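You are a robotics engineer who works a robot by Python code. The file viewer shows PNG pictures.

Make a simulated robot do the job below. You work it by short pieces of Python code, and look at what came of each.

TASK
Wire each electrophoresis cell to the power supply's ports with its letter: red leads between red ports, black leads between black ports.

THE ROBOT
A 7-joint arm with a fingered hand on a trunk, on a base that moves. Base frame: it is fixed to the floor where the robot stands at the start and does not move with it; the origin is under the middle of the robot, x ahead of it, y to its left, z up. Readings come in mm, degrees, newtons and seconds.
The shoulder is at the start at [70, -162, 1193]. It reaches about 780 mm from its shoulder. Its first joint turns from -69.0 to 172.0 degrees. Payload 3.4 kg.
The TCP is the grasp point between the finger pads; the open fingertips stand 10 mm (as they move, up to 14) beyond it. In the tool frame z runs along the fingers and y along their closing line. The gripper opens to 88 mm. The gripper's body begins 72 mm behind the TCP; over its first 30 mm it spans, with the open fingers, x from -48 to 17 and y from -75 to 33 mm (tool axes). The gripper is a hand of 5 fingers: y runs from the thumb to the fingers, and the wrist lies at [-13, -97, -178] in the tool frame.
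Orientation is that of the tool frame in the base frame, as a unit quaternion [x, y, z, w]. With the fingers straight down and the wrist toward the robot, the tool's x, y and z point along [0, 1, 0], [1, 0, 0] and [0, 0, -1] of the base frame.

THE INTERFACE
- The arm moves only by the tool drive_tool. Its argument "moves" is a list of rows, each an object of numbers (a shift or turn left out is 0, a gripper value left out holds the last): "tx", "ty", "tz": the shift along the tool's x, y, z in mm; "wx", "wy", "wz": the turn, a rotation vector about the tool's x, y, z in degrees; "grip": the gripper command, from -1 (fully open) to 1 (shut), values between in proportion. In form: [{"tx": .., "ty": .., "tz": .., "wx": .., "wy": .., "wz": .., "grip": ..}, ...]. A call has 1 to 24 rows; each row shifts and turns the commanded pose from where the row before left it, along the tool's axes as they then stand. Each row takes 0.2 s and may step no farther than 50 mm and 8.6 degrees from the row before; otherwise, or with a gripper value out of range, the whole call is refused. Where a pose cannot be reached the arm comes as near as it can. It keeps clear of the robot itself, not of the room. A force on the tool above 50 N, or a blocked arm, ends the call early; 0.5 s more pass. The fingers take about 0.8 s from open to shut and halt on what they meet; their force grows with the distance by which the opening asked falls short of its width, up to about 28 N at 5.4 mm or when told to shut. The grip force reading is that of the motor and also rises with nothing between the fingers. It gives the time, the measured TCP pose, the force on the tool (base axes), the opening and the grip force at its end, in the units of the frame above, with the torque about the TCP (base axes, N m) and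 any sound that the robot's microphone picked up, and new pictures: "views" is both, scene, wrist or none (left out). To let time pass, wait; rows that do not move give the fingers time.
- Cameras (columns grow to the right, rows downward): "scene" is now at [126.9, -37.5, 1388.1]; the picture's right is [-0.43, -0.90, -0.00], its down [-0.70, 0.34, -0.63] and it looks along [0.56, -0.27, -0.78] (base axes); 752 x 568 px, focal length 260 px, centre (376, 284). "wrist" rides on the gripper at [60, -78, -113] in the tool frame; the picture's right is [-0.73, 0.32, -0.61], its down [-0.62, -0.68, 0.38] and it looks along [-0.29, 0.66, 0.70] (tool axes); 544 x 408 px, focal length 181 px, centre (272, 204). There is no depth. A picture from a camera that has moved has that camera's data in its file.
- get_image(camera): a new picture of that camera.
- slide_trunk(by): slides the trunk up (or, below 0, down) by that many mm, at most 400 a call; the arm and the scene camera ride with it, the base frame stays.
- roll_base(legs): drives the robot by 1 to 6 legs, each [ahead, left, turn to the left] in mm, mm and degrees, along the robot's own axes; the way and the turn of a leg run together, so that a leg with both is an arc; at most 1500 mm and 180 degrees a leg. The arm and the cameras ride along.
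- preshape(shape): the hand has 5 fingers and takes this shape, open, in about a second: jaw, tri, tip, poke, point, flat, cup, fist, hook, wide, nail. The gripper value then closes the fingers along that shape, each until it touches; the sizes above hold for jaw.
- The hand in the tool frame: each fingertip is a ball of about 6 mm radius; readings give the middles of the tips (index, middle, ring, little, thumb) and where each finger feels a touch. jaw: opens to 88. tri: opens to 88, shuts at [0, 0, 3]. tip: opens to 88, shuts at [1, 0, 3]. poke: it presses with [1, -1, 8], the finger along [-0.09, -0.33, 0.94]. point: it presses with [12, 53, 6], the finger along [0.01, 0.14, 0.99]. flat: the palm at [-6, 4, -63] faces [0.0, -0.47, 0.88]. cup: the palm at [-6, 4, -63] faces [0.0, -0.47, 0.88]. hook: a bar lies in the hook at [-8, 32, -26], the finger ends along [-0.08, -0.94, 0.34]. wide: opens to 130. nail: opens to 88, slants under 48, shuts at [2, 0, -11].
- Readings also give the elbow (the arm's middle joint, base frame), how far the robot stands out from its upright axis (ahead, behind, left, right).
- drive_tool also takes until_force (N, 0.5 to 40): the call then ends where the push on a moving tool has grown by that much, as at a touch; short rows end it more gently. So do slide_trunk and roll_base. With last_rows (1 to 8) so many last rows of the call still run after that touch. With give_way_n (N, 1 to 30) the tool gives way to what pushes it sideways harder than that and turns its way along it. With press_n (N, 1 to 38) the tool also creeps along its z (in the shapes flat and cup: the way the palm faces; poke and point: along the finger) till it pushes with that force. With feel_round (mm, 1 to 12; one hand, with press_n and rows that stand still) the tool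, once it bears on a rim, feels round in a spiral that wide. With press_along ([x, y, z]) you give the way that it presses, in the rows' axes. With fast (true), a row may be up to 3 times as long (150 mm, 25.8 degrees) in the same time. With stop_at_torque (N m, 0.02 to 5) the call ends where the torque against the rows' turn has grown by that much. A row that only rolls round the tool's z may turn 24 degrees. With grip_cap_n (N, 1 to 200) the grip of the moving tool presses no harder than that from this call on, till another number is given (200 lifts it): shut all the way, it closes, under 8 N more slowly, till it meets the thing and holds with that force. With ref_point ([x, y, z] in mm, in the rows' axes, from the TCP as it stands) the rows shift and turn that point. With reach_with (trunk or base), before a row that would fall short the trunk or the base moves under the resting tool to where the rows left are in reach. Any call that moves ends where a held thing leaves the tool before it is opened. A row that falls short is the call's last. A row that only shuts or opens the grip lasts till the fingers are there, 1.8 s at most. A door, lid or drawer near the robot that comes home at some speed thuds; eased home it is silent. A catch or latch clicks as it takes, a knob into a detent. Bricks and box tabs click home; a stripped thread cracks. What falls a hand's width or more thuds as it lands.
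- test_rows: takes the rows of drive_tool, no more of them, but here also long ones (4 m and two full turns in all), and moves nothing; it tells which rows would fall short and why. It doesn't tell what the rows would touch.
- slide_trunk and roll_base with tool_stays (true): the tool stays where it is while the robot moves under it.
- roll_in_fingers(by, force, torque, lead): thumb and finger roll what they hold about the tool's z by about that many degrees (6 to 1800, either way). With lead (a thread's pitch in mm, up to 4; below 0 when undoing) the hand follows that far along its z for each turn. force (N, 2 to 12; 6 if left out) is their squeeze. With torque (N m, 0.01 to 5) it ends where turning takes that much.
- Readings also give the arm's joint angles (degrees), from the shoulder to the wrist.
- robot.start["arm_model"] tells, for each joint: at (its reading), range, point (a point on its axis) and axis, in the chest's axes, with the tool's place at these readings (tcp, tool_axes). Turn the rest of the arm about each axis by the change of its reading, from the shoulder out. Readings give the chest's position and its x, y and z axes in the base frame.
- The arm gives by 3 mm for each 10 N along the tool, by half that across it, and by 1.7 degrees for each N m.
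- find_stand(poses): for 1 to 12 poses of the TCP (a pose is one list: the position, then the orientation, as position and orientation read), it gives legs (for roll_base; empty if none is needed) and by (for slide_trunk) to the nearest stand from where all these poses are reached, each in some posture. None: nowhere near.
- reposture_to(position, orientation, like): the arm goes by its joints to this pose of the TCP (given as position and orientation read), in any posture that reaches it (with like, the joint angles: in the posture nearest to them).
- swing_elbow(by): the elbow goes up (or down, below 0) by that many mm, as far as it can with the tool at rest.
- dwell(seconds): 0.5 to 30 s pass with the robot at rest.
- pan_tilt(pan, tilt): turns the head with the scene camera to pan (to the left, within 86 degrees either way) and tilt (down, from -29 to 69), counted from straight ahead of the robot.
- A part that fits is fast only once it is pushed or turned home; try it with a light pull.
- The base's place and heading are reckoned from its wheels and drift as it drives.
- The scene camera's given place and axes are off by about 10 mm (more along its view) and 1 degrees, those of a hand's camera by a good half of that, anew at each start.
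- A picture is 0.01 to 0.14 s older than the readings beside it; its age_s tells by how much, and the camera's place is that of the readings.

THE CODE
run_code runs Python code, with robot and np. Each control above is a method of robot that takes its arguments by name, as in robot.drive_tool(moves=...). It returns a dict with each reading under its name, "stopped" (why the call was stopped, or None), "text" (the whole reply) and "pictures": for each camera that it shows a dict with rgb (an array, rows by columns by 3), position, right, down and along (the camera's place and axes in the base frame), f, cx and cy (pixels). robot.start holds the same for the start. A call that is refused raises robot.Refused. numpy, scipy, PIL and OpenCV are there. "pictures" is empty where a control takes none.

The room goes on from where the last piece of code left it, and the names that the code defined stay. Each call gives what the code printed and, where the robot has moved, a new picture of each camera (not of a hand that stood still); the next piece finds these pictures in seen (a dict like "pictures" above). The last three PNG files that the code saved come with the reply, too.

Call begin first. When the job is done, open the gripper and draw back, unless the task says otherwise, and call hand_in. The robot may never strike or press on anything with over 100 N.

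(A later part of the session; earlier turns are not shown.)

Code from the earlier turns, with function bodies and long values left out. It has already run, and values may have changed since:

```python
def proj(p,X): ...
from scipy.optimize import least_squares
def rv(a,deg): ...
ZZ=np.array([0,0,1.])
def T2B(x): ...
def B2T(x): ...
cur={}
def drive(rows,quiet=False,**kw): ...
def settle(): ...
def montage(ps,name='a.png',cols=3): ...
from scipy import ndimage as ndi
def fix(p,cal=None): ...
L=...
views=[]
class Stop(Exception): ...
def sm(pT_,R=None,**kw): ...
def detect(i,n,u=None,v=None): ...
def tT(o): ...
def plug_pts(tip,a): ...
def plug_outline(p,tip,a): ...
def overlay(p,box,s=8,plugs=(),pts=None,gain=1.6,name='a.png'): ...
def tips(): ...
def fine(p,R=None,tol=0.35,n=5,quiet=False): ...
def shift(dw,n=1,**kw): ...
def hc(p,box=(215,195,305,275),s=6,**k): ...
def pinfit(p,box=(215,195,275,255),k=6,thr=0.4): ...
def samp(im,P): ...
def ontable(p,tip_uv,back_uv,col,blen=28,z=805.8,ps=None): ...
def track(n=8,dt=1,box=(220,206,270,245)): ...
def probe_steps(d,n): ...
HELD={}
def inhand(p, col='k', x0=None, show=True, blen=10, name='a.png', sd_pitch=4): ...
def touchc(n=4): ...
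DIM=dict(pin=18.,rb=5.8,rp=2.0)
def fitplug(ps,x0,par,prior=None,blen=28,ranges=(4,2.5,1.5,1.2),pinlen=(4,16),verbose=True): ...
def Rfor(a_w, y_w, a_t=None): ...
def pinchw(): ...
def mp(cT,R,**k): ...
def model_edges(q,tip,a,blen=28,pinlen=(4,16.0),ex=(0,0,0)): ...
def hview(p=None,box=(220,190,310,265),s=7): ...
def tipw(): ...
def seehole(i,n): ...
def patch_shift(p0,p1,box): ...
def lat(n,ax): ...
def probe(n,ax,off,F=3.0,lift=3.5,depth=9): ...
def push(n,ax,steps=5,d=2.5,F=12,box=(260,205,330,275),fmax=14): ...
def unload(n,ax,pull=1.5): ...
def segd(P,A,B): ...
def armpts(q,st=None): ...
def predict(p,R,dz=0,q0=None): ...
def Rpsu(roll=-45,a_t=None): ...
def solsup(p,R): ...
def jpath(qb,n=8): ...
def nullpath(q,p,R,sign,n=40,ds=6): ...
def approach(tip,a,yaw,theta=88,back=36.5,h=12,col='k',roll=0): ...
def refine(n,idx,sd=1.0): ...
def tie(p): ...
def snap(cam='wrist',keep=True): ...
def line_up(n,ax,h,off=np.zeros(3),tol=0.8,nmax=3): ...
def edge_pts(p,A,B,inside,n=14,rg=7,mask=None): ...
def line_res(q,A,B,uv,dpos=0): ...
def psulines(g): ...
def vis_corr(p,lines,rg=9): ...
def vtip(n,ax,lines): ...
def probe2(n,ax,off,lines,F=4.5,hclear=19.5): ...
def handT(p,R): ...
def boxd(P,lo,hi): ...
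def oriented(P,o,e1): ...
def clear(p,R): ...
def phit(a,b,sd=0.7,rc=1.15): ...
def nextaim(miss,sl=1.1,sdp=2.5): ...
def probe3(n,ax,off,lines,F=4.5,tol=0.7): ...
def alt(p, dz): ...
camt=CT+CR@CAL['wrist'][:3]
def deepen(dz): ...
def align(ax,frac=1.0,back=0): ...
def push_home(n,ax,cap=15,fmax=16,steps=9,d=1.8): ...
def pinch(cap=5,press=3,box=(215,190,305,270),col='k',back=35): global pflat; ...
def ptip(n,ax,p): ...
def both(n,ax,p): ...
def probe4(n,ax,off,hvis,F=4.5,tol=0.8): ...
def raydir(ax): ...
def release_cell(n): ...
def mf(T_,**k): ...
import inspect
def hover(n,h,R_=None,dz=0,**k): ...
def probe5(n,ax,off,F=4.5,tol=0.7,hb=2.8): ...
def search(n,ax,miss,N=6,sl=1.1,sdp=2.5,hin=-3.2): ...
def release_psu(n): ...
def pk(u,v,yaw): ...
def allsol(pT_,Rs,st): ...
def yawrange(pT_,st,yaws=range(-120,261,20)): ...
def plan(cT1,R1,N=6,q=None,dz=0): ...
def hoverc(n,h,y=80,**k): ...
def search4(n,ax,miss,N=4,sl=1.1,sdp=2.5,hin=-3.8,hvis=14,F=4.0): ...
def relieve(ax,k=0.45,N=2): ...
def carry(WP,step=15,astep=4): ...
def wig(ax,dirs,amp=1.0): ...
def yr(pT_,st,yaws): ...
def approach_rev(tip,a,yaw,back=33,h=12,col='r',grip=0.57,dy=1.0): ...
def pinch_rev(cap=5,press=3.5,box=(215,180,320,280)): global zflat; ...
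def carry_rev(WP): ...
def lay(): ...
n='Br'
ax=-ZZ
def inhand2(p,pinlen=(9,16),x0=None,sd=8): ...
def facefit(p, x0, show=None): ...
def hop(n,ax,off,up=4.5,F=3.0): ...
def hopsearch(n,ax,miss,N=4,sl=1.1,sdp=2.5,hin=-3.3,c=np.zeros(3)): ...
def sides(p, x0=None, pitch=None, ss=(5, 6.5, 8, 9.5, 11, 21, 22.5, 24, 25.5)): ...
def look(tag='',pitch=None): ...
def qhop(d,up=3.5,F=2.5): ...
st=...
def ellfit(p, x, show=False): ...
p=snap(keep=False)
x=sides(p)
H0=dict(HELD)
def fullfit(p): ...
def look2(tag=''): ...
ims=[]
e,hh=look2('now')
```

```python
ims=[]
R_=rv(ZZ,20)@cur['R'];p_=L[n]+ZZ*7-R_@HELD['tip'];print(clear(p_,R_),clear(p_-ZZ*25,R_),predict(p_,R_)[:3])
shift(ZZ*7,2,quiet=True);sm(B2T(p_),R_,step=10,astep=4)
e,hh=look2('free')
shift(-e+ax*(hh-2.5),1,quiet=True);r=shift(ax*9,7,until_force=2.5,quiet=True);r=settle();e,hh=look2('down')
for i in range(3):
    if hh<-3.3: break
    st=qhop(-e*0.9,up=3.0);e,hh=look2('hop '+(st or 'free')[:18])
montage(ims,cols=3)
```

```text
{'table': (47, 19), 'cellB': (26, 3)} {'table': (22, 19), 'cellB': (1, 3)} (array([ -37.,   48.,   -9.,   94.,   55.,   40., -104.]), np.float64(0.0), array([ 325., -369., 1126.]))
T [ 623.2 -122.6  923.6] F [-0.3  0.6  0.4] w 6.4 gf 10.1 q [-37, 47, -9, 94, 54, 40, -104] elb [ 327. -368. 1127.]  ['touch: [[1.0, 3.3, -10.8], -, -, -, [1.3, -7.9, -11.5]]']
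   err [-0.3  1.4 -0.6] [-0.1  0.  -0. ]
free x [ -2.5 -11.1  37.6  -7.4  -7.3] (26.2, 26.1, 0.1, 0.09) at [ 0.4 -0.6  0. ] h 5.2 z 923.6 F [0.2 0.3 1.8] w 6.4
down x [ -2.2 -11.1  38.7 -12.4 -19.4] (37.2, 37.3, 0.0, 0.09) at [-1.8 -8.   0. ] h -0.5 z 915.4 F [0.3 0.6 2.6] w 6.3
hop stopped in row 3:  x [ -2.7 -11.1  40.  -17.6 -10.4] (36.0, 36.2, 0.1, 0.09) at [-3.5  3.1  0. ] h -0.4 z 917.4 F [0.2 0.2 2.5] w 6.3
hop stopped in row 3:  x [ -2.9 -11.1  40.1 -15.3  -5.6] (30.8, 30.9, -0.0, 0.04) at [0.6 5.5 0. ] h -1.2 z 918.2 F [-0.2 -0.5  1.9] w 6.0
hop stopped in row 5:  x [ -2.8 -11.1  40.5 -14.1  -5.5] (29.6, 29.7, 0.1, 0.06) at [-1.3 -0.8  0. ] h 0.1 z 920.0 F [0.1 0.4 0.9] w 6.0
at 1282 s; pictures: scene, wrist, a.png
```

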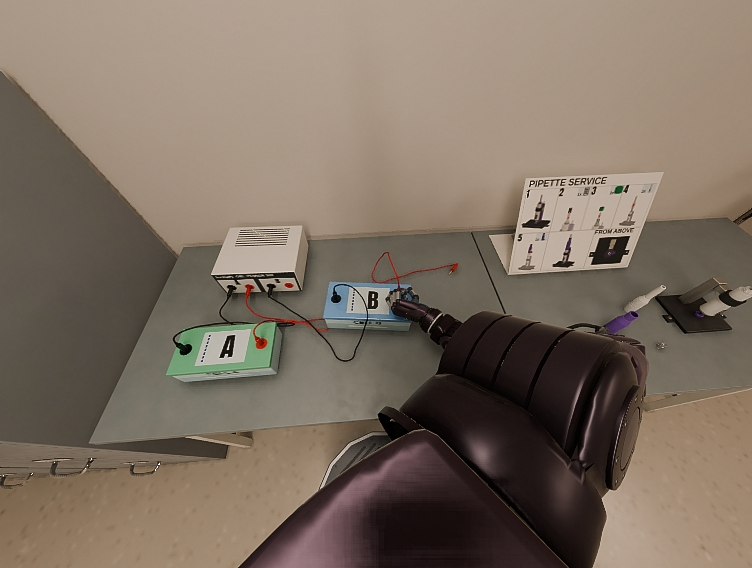

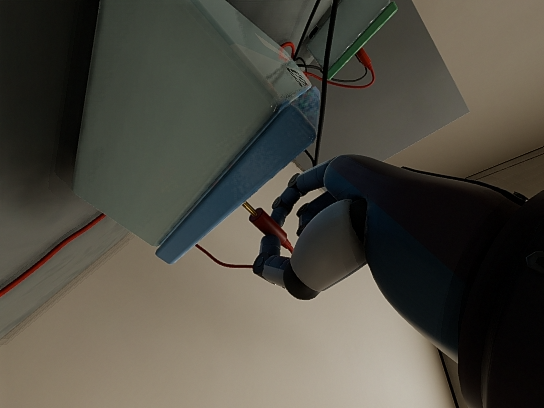

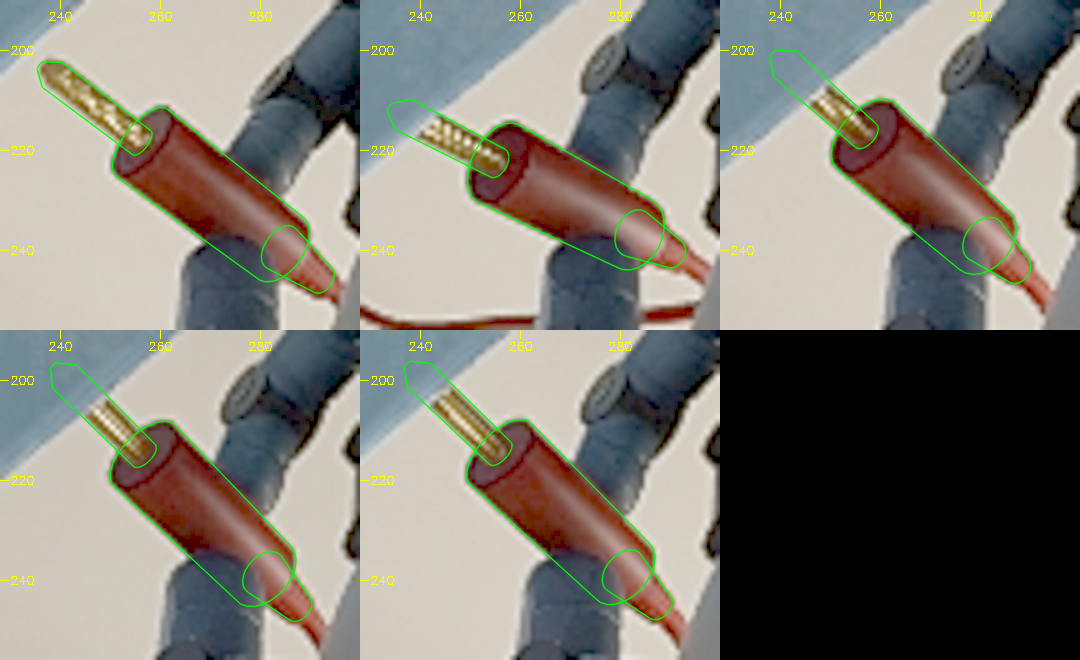

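```python
ims=[];miss=[]
r=shift(ax*3,3,until_force=1.8,quiet=True);settle();e,hh=look2('press')
for i in range(4):
    if hh<-2.3: print('IN?');break
    miss.append(e);rd=raydir(ax);sd_=np.cross(ax,rd);a,b=nextaim([(m@sd_,m@rd) for m in miss],1.0,1.6);off=sd_*a+rd*b
    st=qhop(off-e,up=2.8,F=2.5);e,hh=look2('aim '+str(B2T(off).round(1))+(st or 'free')[:18])
    if HELD['x'][2]>42.5 or abs(HELD['x'][3])>22: print('grip!');break
montage(ims,cols=3)
```

```text
press x [ -2.8 -11.1  40.3 -14.3  -5.9] (30.1, 30.2, 0.1, 0.06) at [-0.8 -0.3  0. ] h -0.6 z 918.5 F [0.3 0.1 1.7] w 6.0
aim [0.7 0.7 0. ]stopped in row 5:  x [ -2.9 -11.1  40.3 -15.3  -5.5] (30.6, 30.9, 0.2, 0.04) at [1.8 1.2 0. ] h -1.1 z 918.7 F [0.4 0.2 1.8] w 6.0
aim [ 0.4 -0.   0. ]stopped in row 4:  x [ -2.6 -11.1  40.2 -13.   -6. ] (29.0, 29.0, 0.0, 0.06) at [ 0.2 -0.9  0. ] h -0.0 z 919.3 F [0.1 0.5 1.7] w 6.0
aim [0.  1.1 0. ]stopped in row 5:  x [ -2.9 -11.1  40.3 -14.6  -4.7] (29.5, 29.8, 0.1, 0.05) at [-1.2  2.   0. ] h -0.5 z 919.4 F [0.2 0.4 1.4] w 6.0
aim [0.5 0.9 0. ]stopped in row 5:  x [ -3.  -11.1  40.1 -14.5  -3.6] (28.7, 28.8, 0.0, 0.05) at [1.9 2.3 0. ] h -0.7 z 918.8 F [-0.1  0.   2.4] w 6.4
at 1295 s; pictures: scene, wrist, a.png
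```

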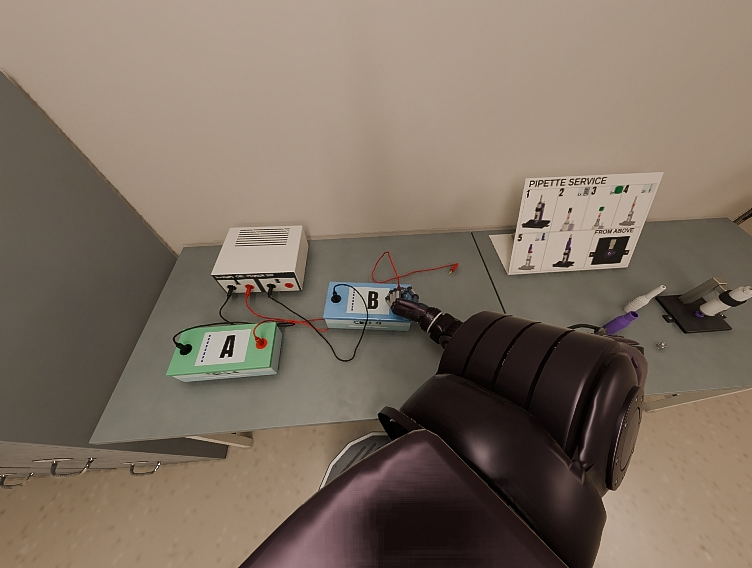

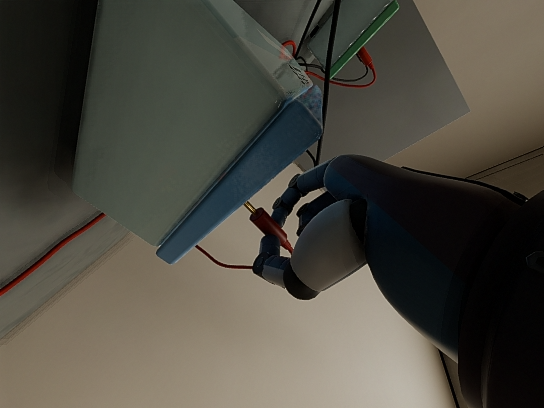

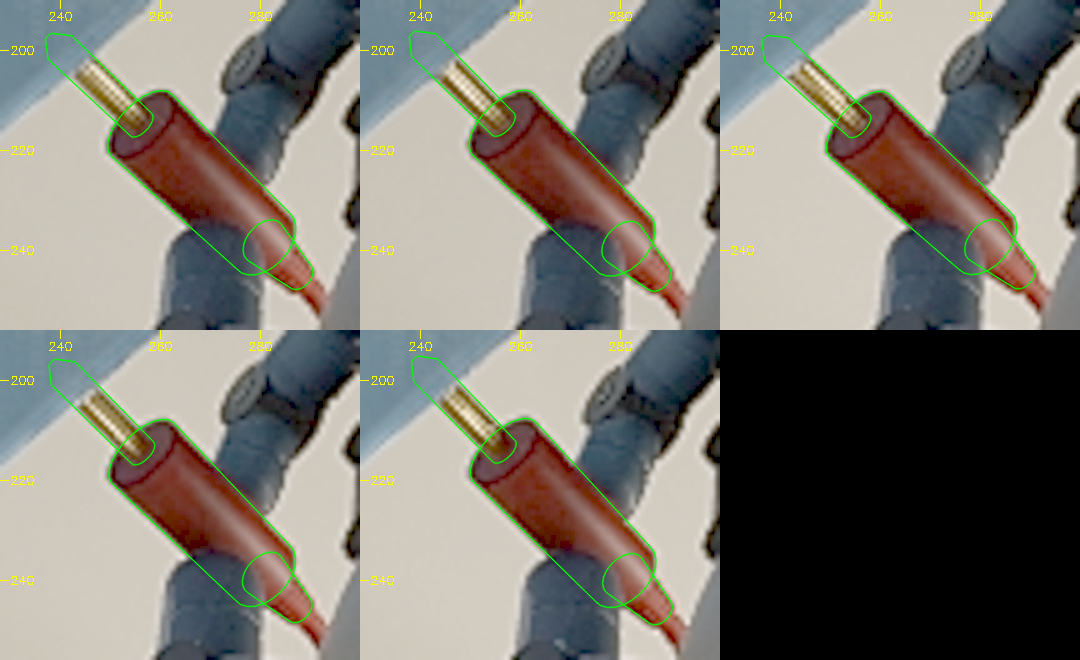

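```python
ims=[];idx=[]
shift(ZZ*38,6,quiet=True);settle();snap();idx.append(len(views)-1);seehole(idx[-1],n);look2('up')
shift(ZZ*10,2,quiet=True);settle();snap();idx.append(len(views)-1);seehole(idx[-1],n)
shift(ZZ*14,2,quiet=True);settle();snap();idx.append(len(views)-1);seehole(idx[-1],n);look2('up')
shift(-ZZ*19,3,quiet=True);settle();snap();idx.append(len(views)-1);seehole(idx[-1],n)
Lold=L[n].copy();refine(n,idx,sd=2.0);print(B2T(L[n]))
shift(-ZZ*36,6,quiet=True);r=shift(ax*12,9,until_force=2.0,quiet=True);settle();e,hh=look2('down')
montage(ims,cols=3)
```

```text
Br view 233 resid px [-1.07 -1.63] area 1.05 ok True
up x [ -3.1 -11.1  40.7 -14.   -2.4] (27.3, 27.3, 0.0, 0.03) at [1.2 2.4 0. ] h 35.3 z 955.6 F [-0.2 -0.1 -0.3] w 6.5
Br view 234 resid px [ 0.54 -0.25] area 1.0 ok True
Br view 235 resid px [-0.43 -2.55] area 1.04 ok True
up x [ -2.7 -11.1  39.1 -11.    5.7] (19.7, 19.6, -0.0, 0.05) at [2.2 8.6 0. ] h 61.9 z 980.9 F [-0.   0.2 -0.3] w 5.8
Br view 236 resid px [ 0.52 -1.84] area 1.03 ok True
Br 4 shift [-0.51  0.26 -0.46] resid mm [ 0.5  0.1 -0.4 -0.7  0.1  0.5 -0.3  0.2]
[ 606.87 -132.96  877.22]
down x [ -2.9 -11.1  38.2 -13.4  -8.7] (32.0, 32.0, 0.0, 0.05) at [ 4.3 -0.7  0. ] h 0.5 z 917.3 F [0.2 0.  1.7] w 5.4
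at 1306 s; pictures: scene, wrist, a.png
```

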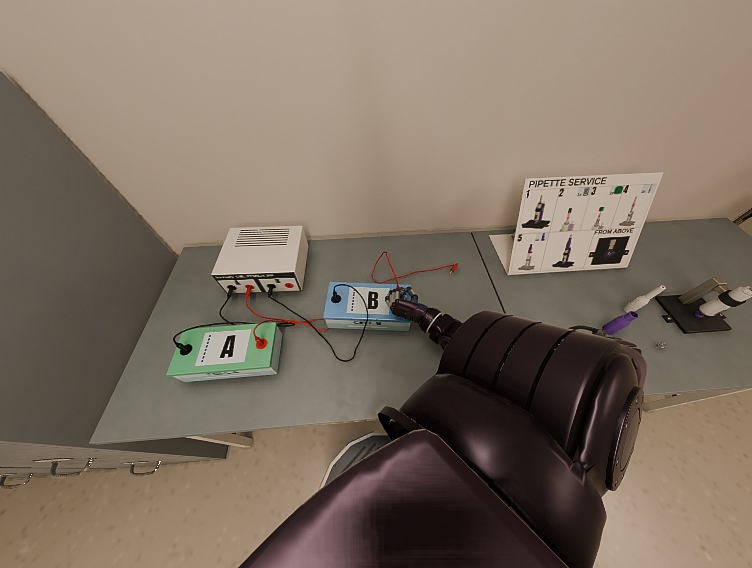

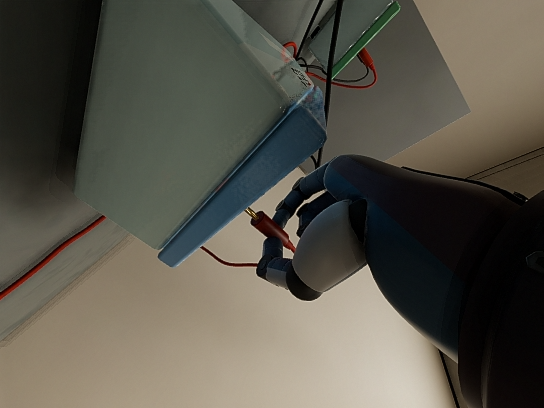

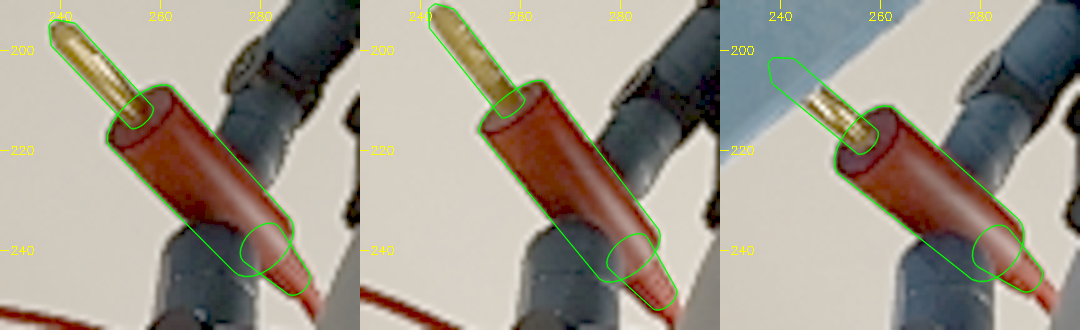

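```python
ims=[];miss=[m+(Lold-L[n])*[1,1,0] for m in miss]
def upright(frac=0.8,dn=0.6):
    a_=cur['R']@HELD['a'];d=(a_-ax*(a_@ax))*HELD['x'][2]*frac;rise=HELD['x'][2]*(1-a_@ax)*(1-(1-frac)**2)
    shift(d+ax*(dn-rise),4,quiet=True);settle();return d
st=qhop(-e,up=2.8);e,hh=look2('hop '+(st or 'free')[:18])
if np.linalg.norm(e)>1.8 and hh>-2.3:
    st=qhop(-e,up=2.8);e,hh=look2('hop '+(st or 'free')[:18])
d=upright(0.4);e,hh=look2('upright')
d=upright(0.6);e,hh=look2('upright')
print(B2T(cur['R']@HELD['a']));montage(ims,cols=4)
```

```text
hop stopped in row 4:  x [ -2.8 -11.1  38.6 -12.5  -7.7] (30.4, 30.3, -0.0, 0.11) at [-0.4 -0.1  0. ] h 0.1 z 918.0 F [0.  0.5 1.1] w 5.5
upright x [ -2.9 -11.1  38.3  -7.6  -3.3] (23.5, 23.1, -0.1, 0.04) at [-0.3  0.4  0. ] h -0.8 z 917.7 F [0.5 0.7 2.4] w 5.5
upright x [ -2.9 -11.1  38.   -3.4  -0.7] (18.4, 18.4, 0.0, 0.05) at [-0.3 -0.2  0. ] h -0.9 z 917.9 F [0.4 1.  4.3] w 5.4
[-0.05 -0.06 -1.  ]
at 1312 s; pictures: scene, wrist, a.png
```

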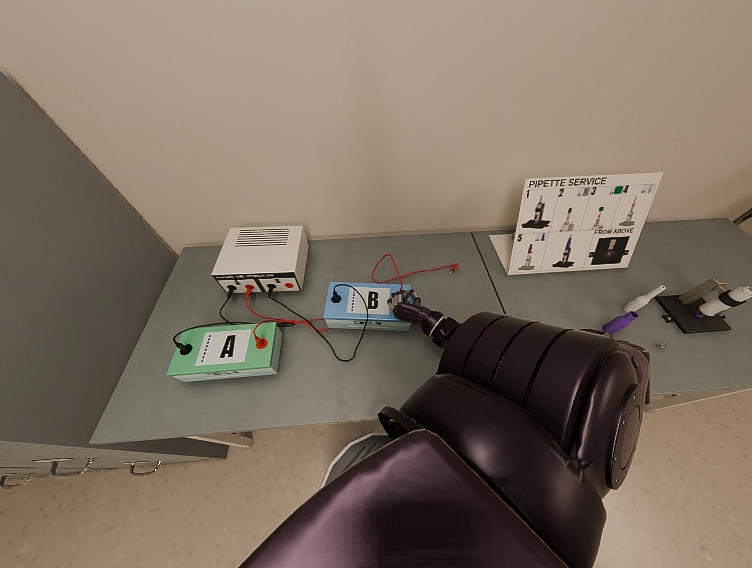

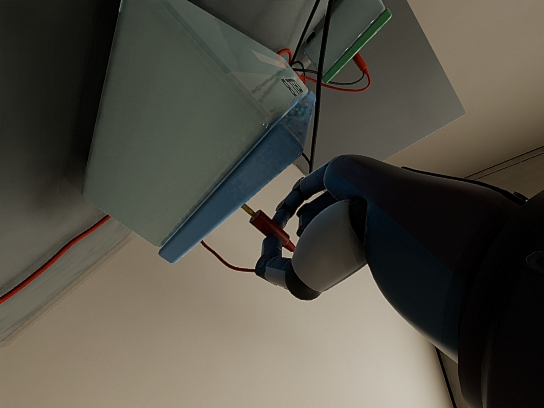

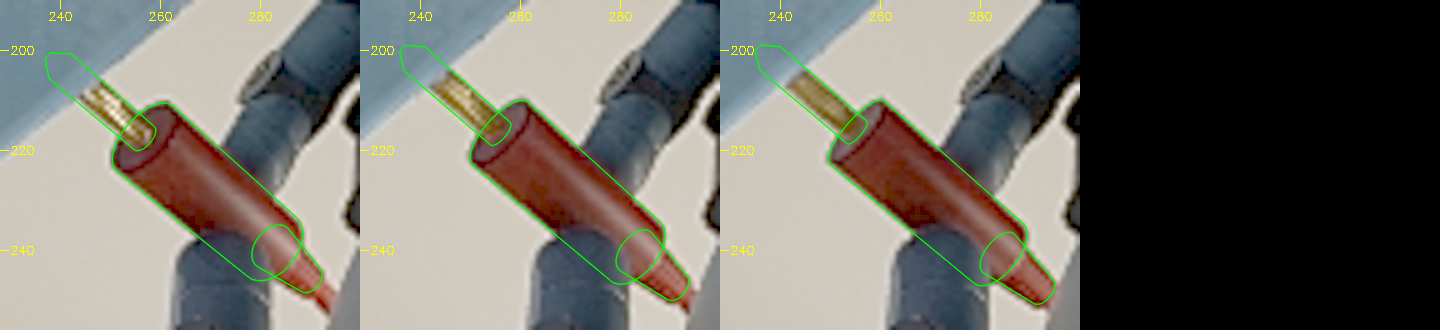

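```python
H0={k:(v.copy() if hasattr(v,'copy') else v) for k,v in HELD.items()}
HELD['c']=np.array([2.66,-1.49,-11.62]);out=[]
for i in (116,117,118,119,120):
    pp=views[i];HELD['x']=np.array([-2.6,-11.5,36.4,5,-4.]);xi=inhand(pp,col='r',sd_pitch=8,blen=0,show=False).copy();ti=HELD['tip'].copy()
    HELD['x']=np.array([-2.6,-11.1,36.4,5,-4.]);x,info=fullfit(pp);d=HELD['tip']-camt;d/=np.linalg.norm(d)
    print(i,xi.round(1),x.round(1),info,'ellipse tip farther by',round(float((HELD['tip']-ti)@d),1))
    out.append(overlay(pp,(228,195,285,240),6,[(pp['tp']+pp['tR']@HELD['tip'],pp['tR']@HELD['a'])],gain=3,name=None))
HELD.update(H0);montage(out,cols=3);print([B2T(m).round(1) for m in miss],B2T(raydir(ax)))
```

```text
116 [ -3.1 -12.4  36.4   6.9  -3. ] [ -2.2 -11.1  36.9   2.6  -6. ] (17.1, 17.1, 0.0, 0.08) ellipse tip farther by -1.9
117 [ -3.  -12.2  36.2   6.7  -3.5] [ -2.3 -11.1  36.8   4.   -5.1] (15.5, 15.6, 0.0, 0.07) ellipse tip farther by -0.8
118 [ -2.8 -12.   36.4   6.4  -4.3] [ -2.3 -11.1  36.7   5.3  -4. ] (13.7, 13.4, -0.1, 0.17) ellipse tip farther by 0.5
119 [ -2.2 -11.1  36.6   4.9  -4. ] [ -2.4 -11.1  37.2   4.4  -3.5] (13.9, 13.7, -0.0, 0.17) ellipse tip farther by -0.2
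120 [ -2.6 -11.6  36.4   4.7  -4. ] [ -2.3 -11.1  37.1   5.2  -3.2] (13.2, 13.4, 0.0, 0.24) ellipse tip farther by 1.1
[array([-0.3, -0.6,  0. ]), array([2.3, 1. , 0. ]), array([ 0.7, -1.1,  0. ]), array([-0.7,  1.8,  0. ])] [0.74 0.68 0.  ]
at 1312 s; pictures: a.png
```

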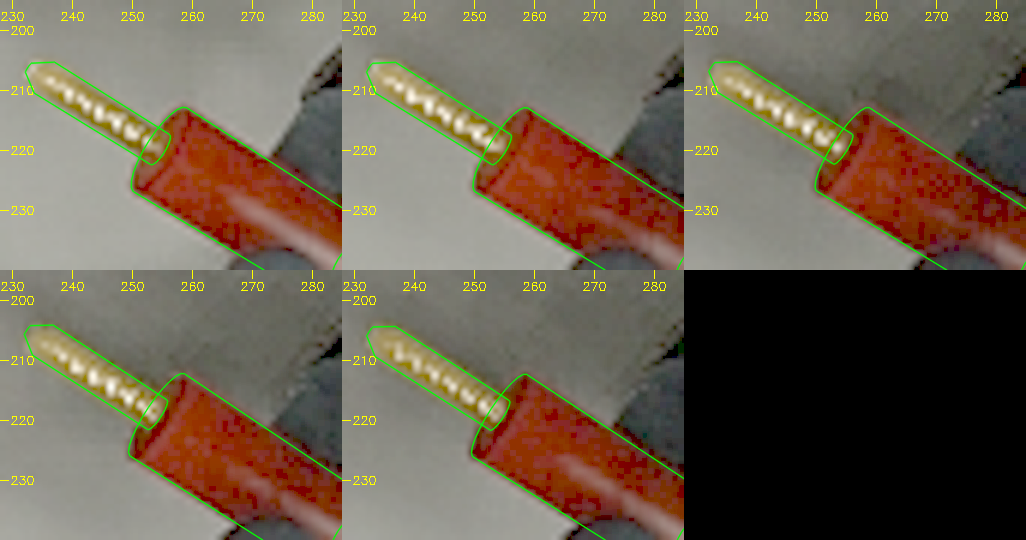

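```python
ims=[];rd=raydir(ax);sd_=np.cross(ax,rd)
shift(-ax*0.7,1,quiet=True);settle();e,hh=look2('ease')
for i in range(7):
    f=-np.array(cur['mean force'])@ax
    shift(-rd*1.2-sd_*np.clip(e@sd_,-1,1)*0.5+ax*np.clip((2.2-f)*0.35,-0.5,0.8),2,quiet=True);settle();e,hh=look2('slide')
    if hh<-2.3 or e@rd<-5.5 or HELD['x'][3]>9: break
print(B2T(cur['R']@HELD['a']));montage(ims,cols=4)
```

```text
ease x [ -2.9 -11.1  38.5  -3.6  -0.7] (18.3, 18.3, 0.0, 0.05) at [-0.5 -0.9  0. ] h -0.4 z 919.1 F [0.4 0.8 2.5] w 5.4
slide x [ -2.9 -11.1  38.3  -2.6  -0.2] (17.2, 17.2, 0.0, 0.08) at [-0.4 -1.8  0. ] h -0.2 z 918.3 F [0.5 0.7 3.1] w 5.4
slide x [ -3.  -11.1  38.5  -2.   -0.2] (16.7, 16.8, 0.0, 0.03) at [-0.4 -0.8  0. ] h -0.3 z 918.3 F [0.6 0.7 2. ] w 5.4
slide x [ -3.  -11.1  38.8  -7.5  -2.2] (22.5, 22.7, 0.1, 0.14) at [-6.1 -4.4  0. ] h -0.2 z 919.0 F [0.5 0.2 1.2] w 5.4
[-0.12 -0.1  -0.99]
at 1316 s; pictures: scene, wrist, a.png
```

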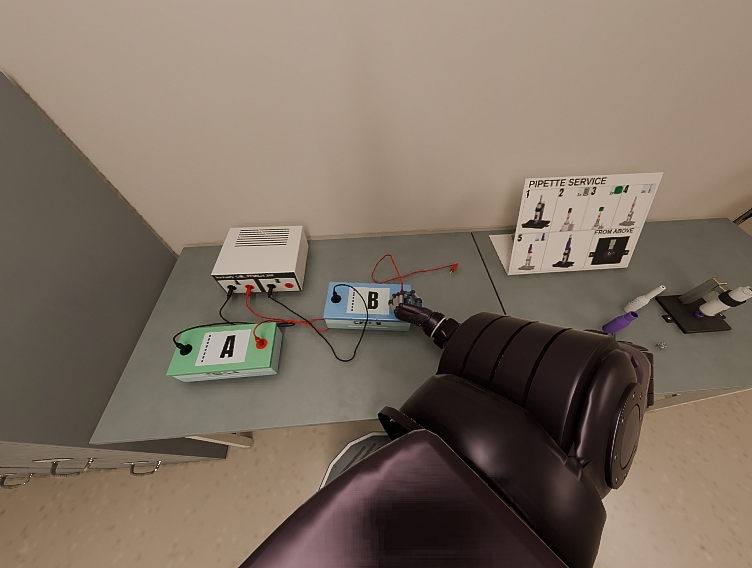

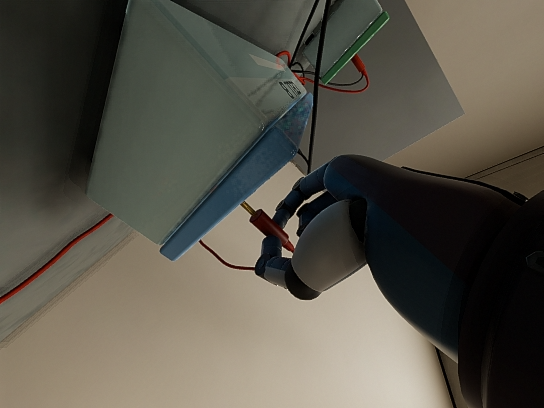

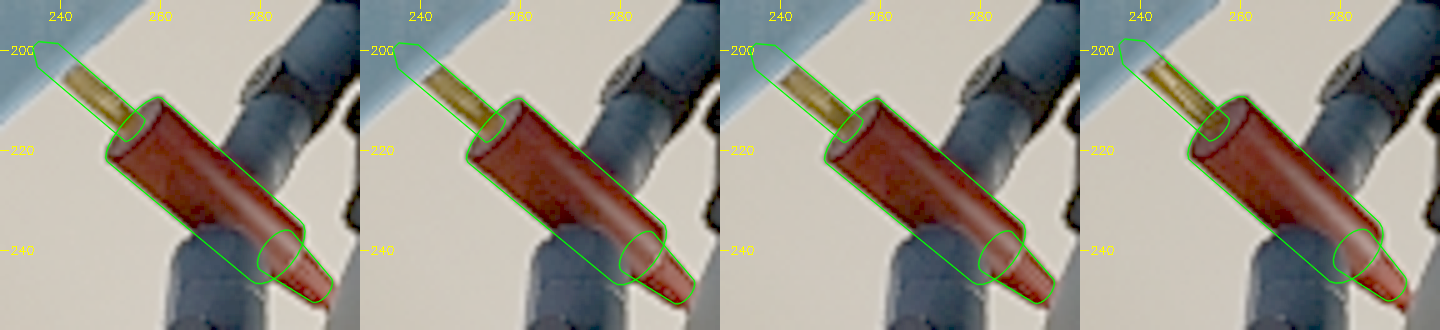

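```python
ims=[];miss+=[T2B((2.4,2,0))-T2B((0,0,0)),T2B((-.3,0,0))-T2B((0,0,0)),T2B((-.8,-1.1,0))-T2B((0,0,0)),T2B((-.4,-1.2,0))-T2B((0,0,0))]
cb=-rd*2.8
def hopaim(N,hin=-2.2):
    global e,hh
    for i in range(N):
        a,b=nextaim([((m-cb)@sd_,(m-cb)@rd) for m in miss],1.0,1.5);off=cb+sd_*a+rd*b
        st=qhop(off-e,up=2.8,F=2.5);e,hh=look2('aim '+str(B2T(off).round(1))+(st or 'free')[:18])
        if hh<hin: print('IN?');return True
        miss.append(e)
        if HELD['x'][2]>42.5 or abs(HELD['x'][3])>22: print('grip!');break
hopaim(5);montage(ims,cols=3)
```

```text
aim [-2.6 -2.4  0. ]stopped in row 5:  x [ -3.  -11.1  38.8 -11.9  -0.9] (25.3, 25.6, 0.2, 0.07) at [-5.4 -0.4  0. ] h -1.2 z 916.3 F [0.7 0.5 1.9] w 5.4
aim [-2.6 -2.4  0. ]stopped in row 5:  x [ -2.9 -11.1  38.5 -12.9  -4. ] (28.3, 28.3, 0.1, 0.06) at [-3.1 -4.   0. ] h -0.7 z 917.1 F [0.3 0.2 2. ] w 5.4
aim [-2.6 -2.   0. ]stopped in row 7:  x [ -3.  -11.1  39.3 -13.5  -3.6] (28.2, 28.4, -0.0, 0.04) at [-2.4 -2.7  0. ] h -3.1 z 914.8 F [0.4 0.4 3. ] w 6.1
IN?
at 1326 s; pictures: scene, wrist, a.png
```

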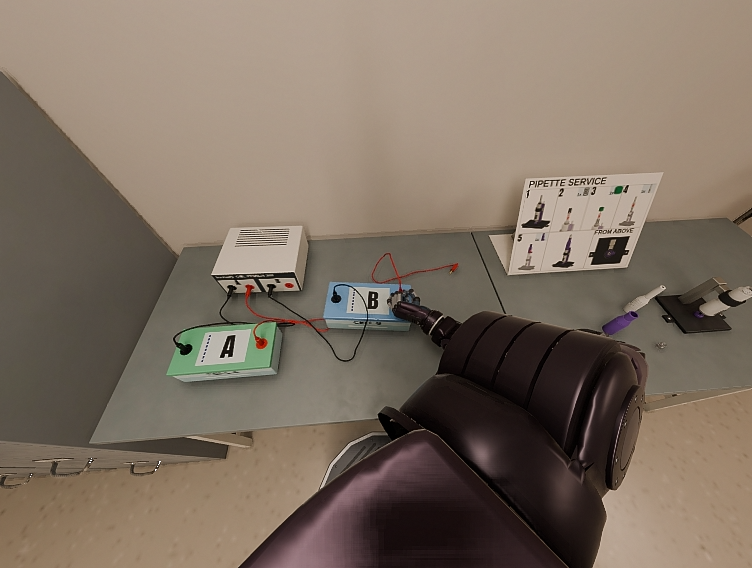

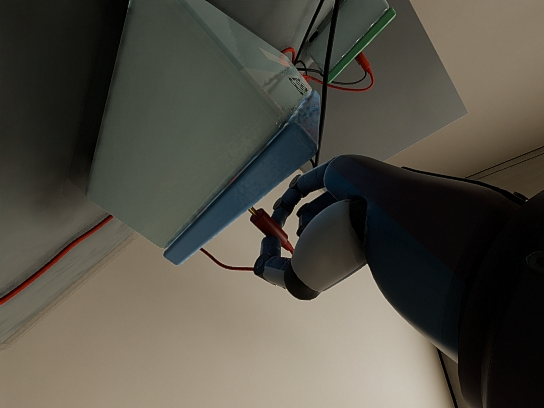

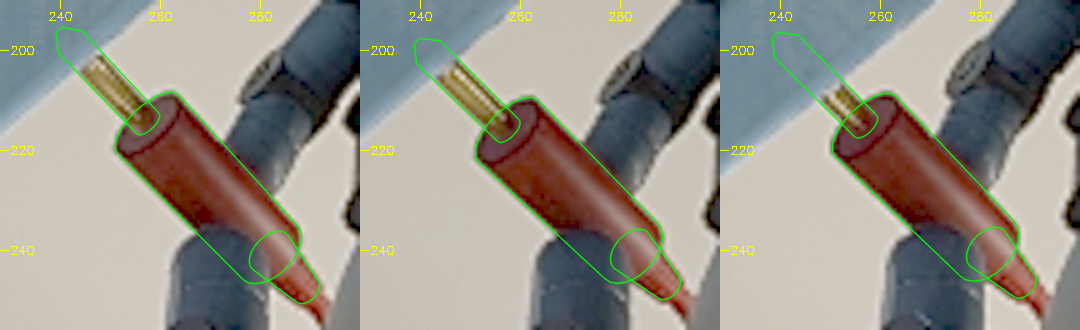

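```python
ims=[];ebias=e.copy()
for i in range(3):
    a_=cur['R']@HELD['a'];d=(a_-ax*(a_@ax))*HELD['x'][2]-ebias   # true tip minus pinch, sideways
    f=-np.array(cur['mean force'])@ax
    print('lean',B2T(d).round(1))
    shift(d*(0.45,0.6,0.8)[i]+ax*np.clip((3.5-f)*0.6,0.3,1.8),4,quiet=True);settle()
    if i==0: e,hh=look2('up')
    else:
        HELD['tip']=cur['R'].T@(L[n]+ebias+ax*max(3.1,-lat(n,ax)[1])-cur['p']);a_=HELD['tip']-np.array([HELD['c'][0],HELD['x'][0],HELD['x'][1]]);HELD['a']=a_/np.linalg.norm(a_)
        print('F',B2T(cur['mean force']).round(1),'z',cur['p'][2],cur['width'],HELD['a'].round(2))
        ims.append(overlay(snap(keep=False),(228,190,300,256),5,[(L[n]+ax*4,ax)],gain=2.4,name=None))
montage(ims,cols=3)
```

```text
lean [-6.1 -2.3  0. ]
up x [ -3.  -11.1  39.3  -7.8  -2.1] (22.4, 22.6, 0.1, 0.12) at [-1.7 -2.8  0. ] h -3.4 z 915.0 F [0.3 1.5 3.4] w 6.1
lean [-2.3 -1.   0. ]
F [0.3 0.9 3.3] z 916.0 6.3 [ 0.99 -0.05 -0.11]
lean [-1.4 -1.5  0. ]
F [0.6 1.1 2.6] z 915.3 6.3 [ 1.   -0.03 -0.09]
at 1330 s; pictures: scene, wrist, a.png
```

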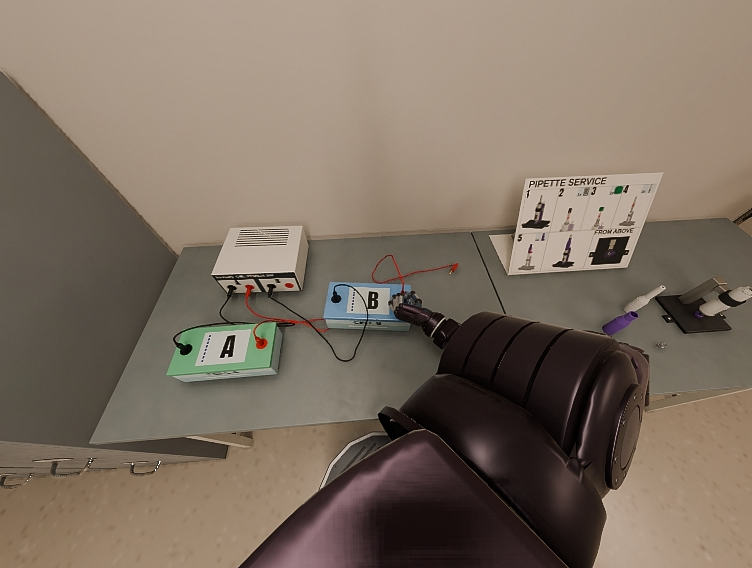

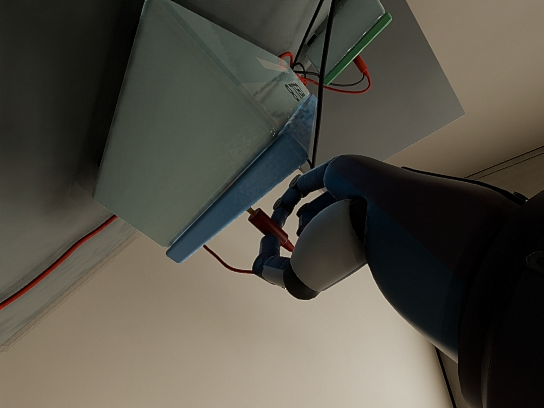

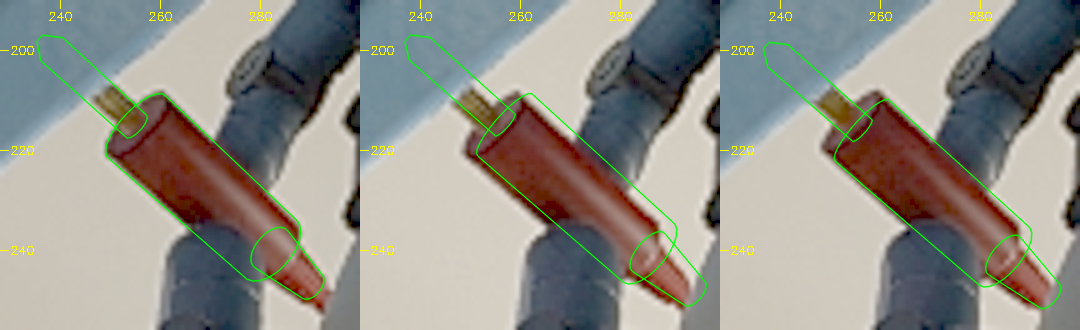

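```python
push(n,ax,4,d=2.0,F=6,fmax=7.5,box=(240,195,310,265))
```

```text
at [-2.6 -3.5  0. ] h -6.5 F [0.7 1.1 1.5] tq [ 0.04 -0.02  0.04]    w 6.3 10.1 [[5.8, 4.0, -10.9], None, None, None, [4.6, -8.6, -10.7]]
at [-3.5 -3.5  0. ] h -9.8 F [1.  1.2 2.9] tq [0.03 0.01 0.04]    w 6.3 10.2 [[5.6, 3.8, -11.5], None, None, None, [4.7, -7.9, -11.2]]
at [-3.3 -3.1  0. ] h -9.6 F [0.1 0.6 5.2] tq [0.   0.01 0.05]    w 6.3 10.2 [[5.6, 4.3, -10.3], None, None, None, [4.0, -8.2, -11.2]]
at [-3.4 -3.1  0. ] h -11.8 F [-0.8  1.9  8.1] tq [0.03 0.08 0.06]    w 6.4 10.3 [[4.8, 3.1, -11.0], None, None, None, [3.3, -8.4, -10.9]]
at 1336 s; pictures: scene, wrist, a.png
```

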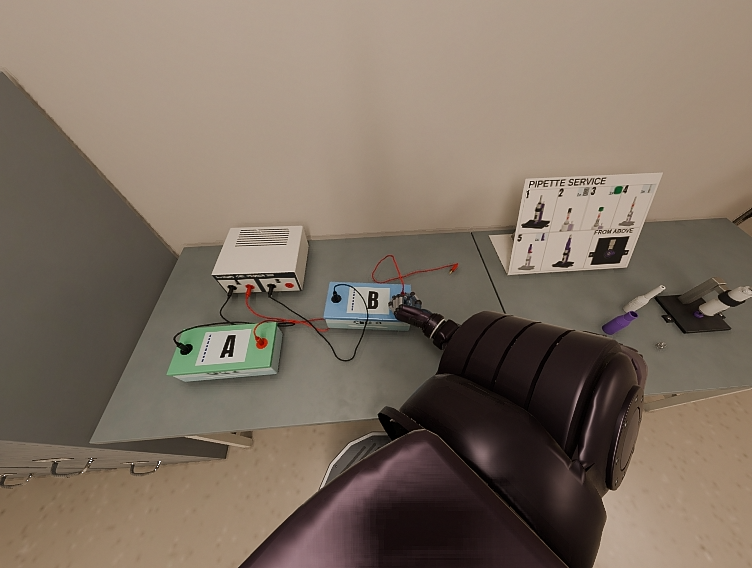

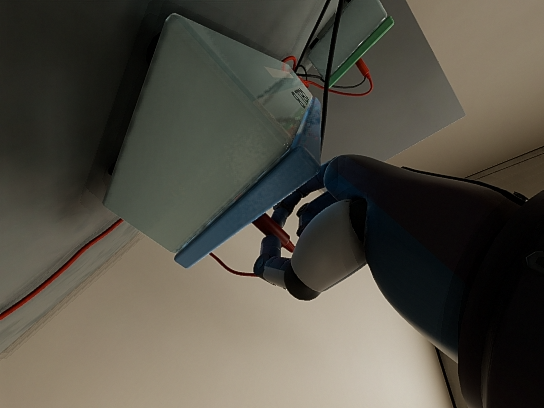

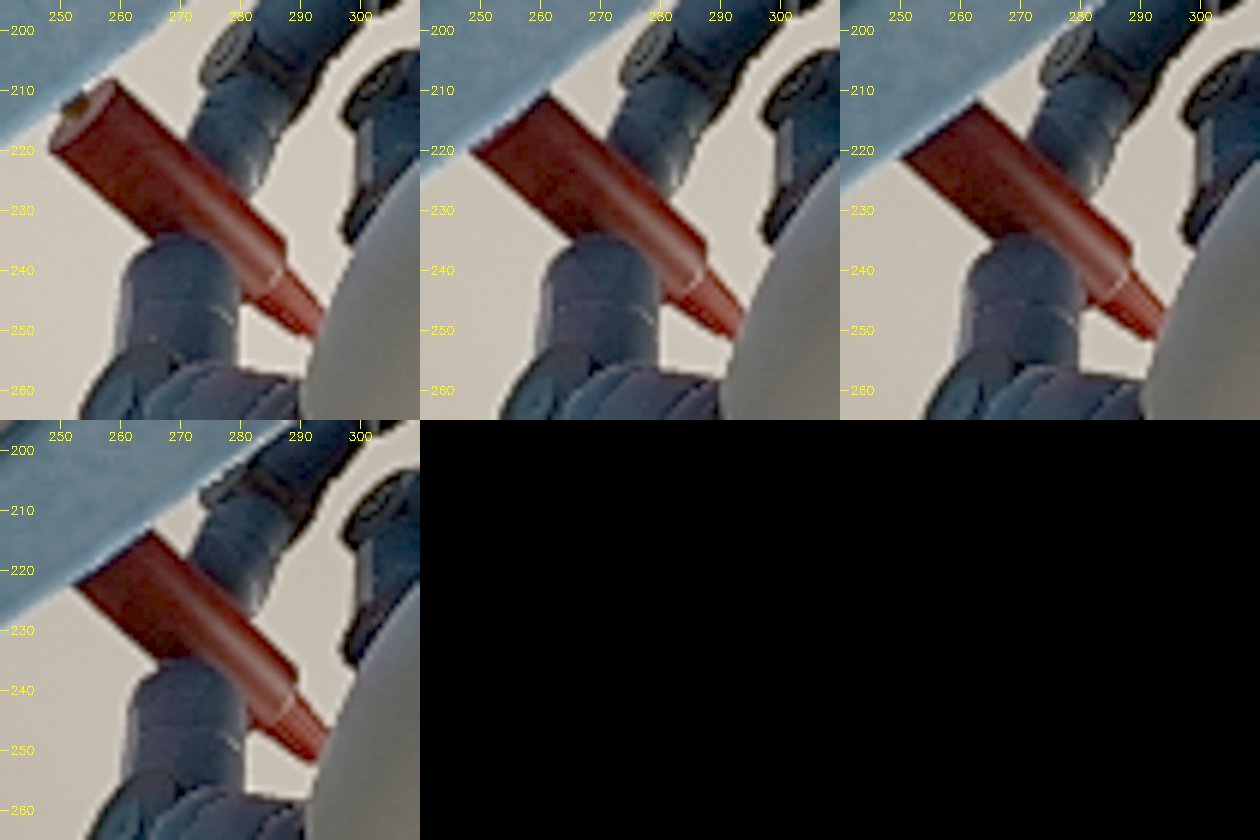

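```python
shift(-ax*1.0,1,quiet=True);tw=tipw();cpt=touchc()
drive([dict(wz=1.25)]*4+[{},{}],ref_point=cpt.tolist(),quiet=True);HELD['tip']=cur['R'].T@(tw-cur['p']);HELD['a']=cur['R'].T@ax;print(HELD['a'],clear(cur['p']+ax*9,cur['R']))
relieve(ax)
sn=push_home(n,ax,cap=14,fmax=14.5,steps=8);print(sn,clear(cur['p'],cur['R']),cur['touch'])
```

```text
[ 1.   -0.05 -0.01] {'table': (14, 19), 'cellB': (2, 3)}
relieved [-0.4 -0.2  2. ] h -12.5  [[3.3, 3.4, -11.3], None, None, None, [3.3, -7.9, -11.3]]
at [-3.2 -4.3  0. ] h -13.7 F [-0.8  0.1  6.4] tq [-0.01  0.04 -0.01]  w 6.0 13.9 [3.5, 4.6, -11.4] [3.3, -7.2, -11.8]
at [-4.  -3.9  0. ] h -14.7 F [-0.1 -1.   7.5] tq [ 0.    0.06 -0.04]  w 6.0 14.2 [3.0, 4.0, -11.0] [2.1, -7.1, -11.8]
at [-3.  -3.7  0. ] h -16.2 F [-0.5 -0.6  9.9] tq [ 0.01  0.13 -0.03]  w 6.0 14.1 [2.8, 3.6, -11.2] [2.2, -7.0, -12.6]
at [-4.  -3.8  0. ] h -18.5 F [-0.6 -0.9  8.4] tq [-0.02  0.06  0.01]  w 6.0 14.3 [3.2, 3.6, -10.8] [2.7, -7.6, -12.6]
at [-3. -4.  0.] h -20.3 F [-0.4 -0.6  7.5] tq [-0.03  0.12  0.  ] snap w 6.0 14.2 [2.8, 4.3, -11.0] [2.4, -6.7, -12.1]
at [-2.6 -2.8  0. ] h -20.2 F [-0.7 -0.9 11.1] tq [-0.02  0.11 -0.01]  w 6.0 13.7 [2.9, 4.2, -11.1] [2.3, -6.9, -11.3]
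True {'table': (14, 19), 'cellB': (2, 3)} [[2.9, 4.2, -11.1], None, None, None, [2.3, -6.9, -11.3]]
at 1348 s; pictures: scene, wrist
```

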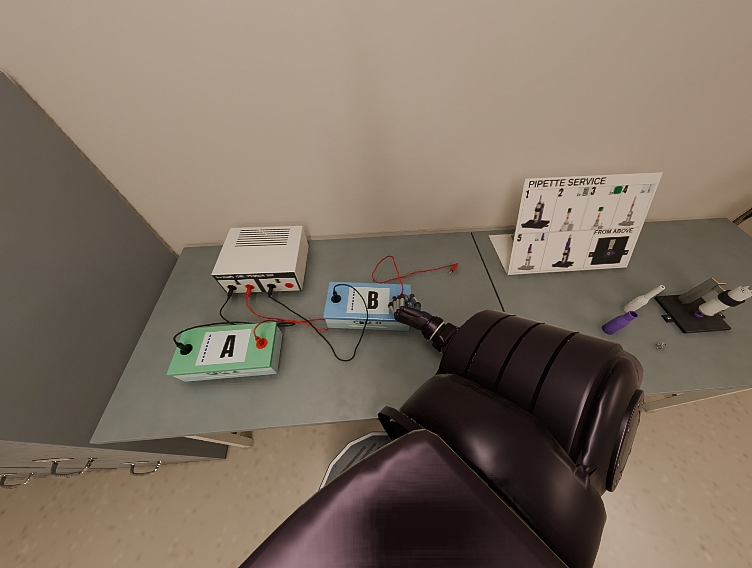

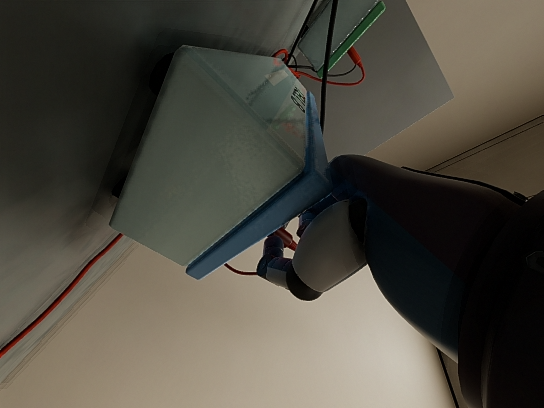

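```python
release_cell(n)
```

```text
h -20.2 F [-0.5 -1.1 11.1] 
  h -19.5 F [-0.5 -2.   7. ] 
  h -17.7 F [-0.3 -2.1  4.3] 
  h -17.4 F [ 0.1 -0.3 -0.8] 
  h -17.7 F [-0.7 -0.7 -2.9] 
T [ 617.6 -128.9  901.7] F [-0.5 -0.5 -0.4] w 26.8 gf 0.0 q [-33, 43, -12, 85, 46, 46, -93] elb [ 317. -353. 1110.]  
T [ 597.3 -132.1  949.7] F [-0.1 -0.   0.2] w 26.8 gf 0.2 q [-45, 45, -3, 101, 53, 42, -101] elb [ 299. -383. 1139.]
at 1357 s; pictures: scene, wrist, a.png
```

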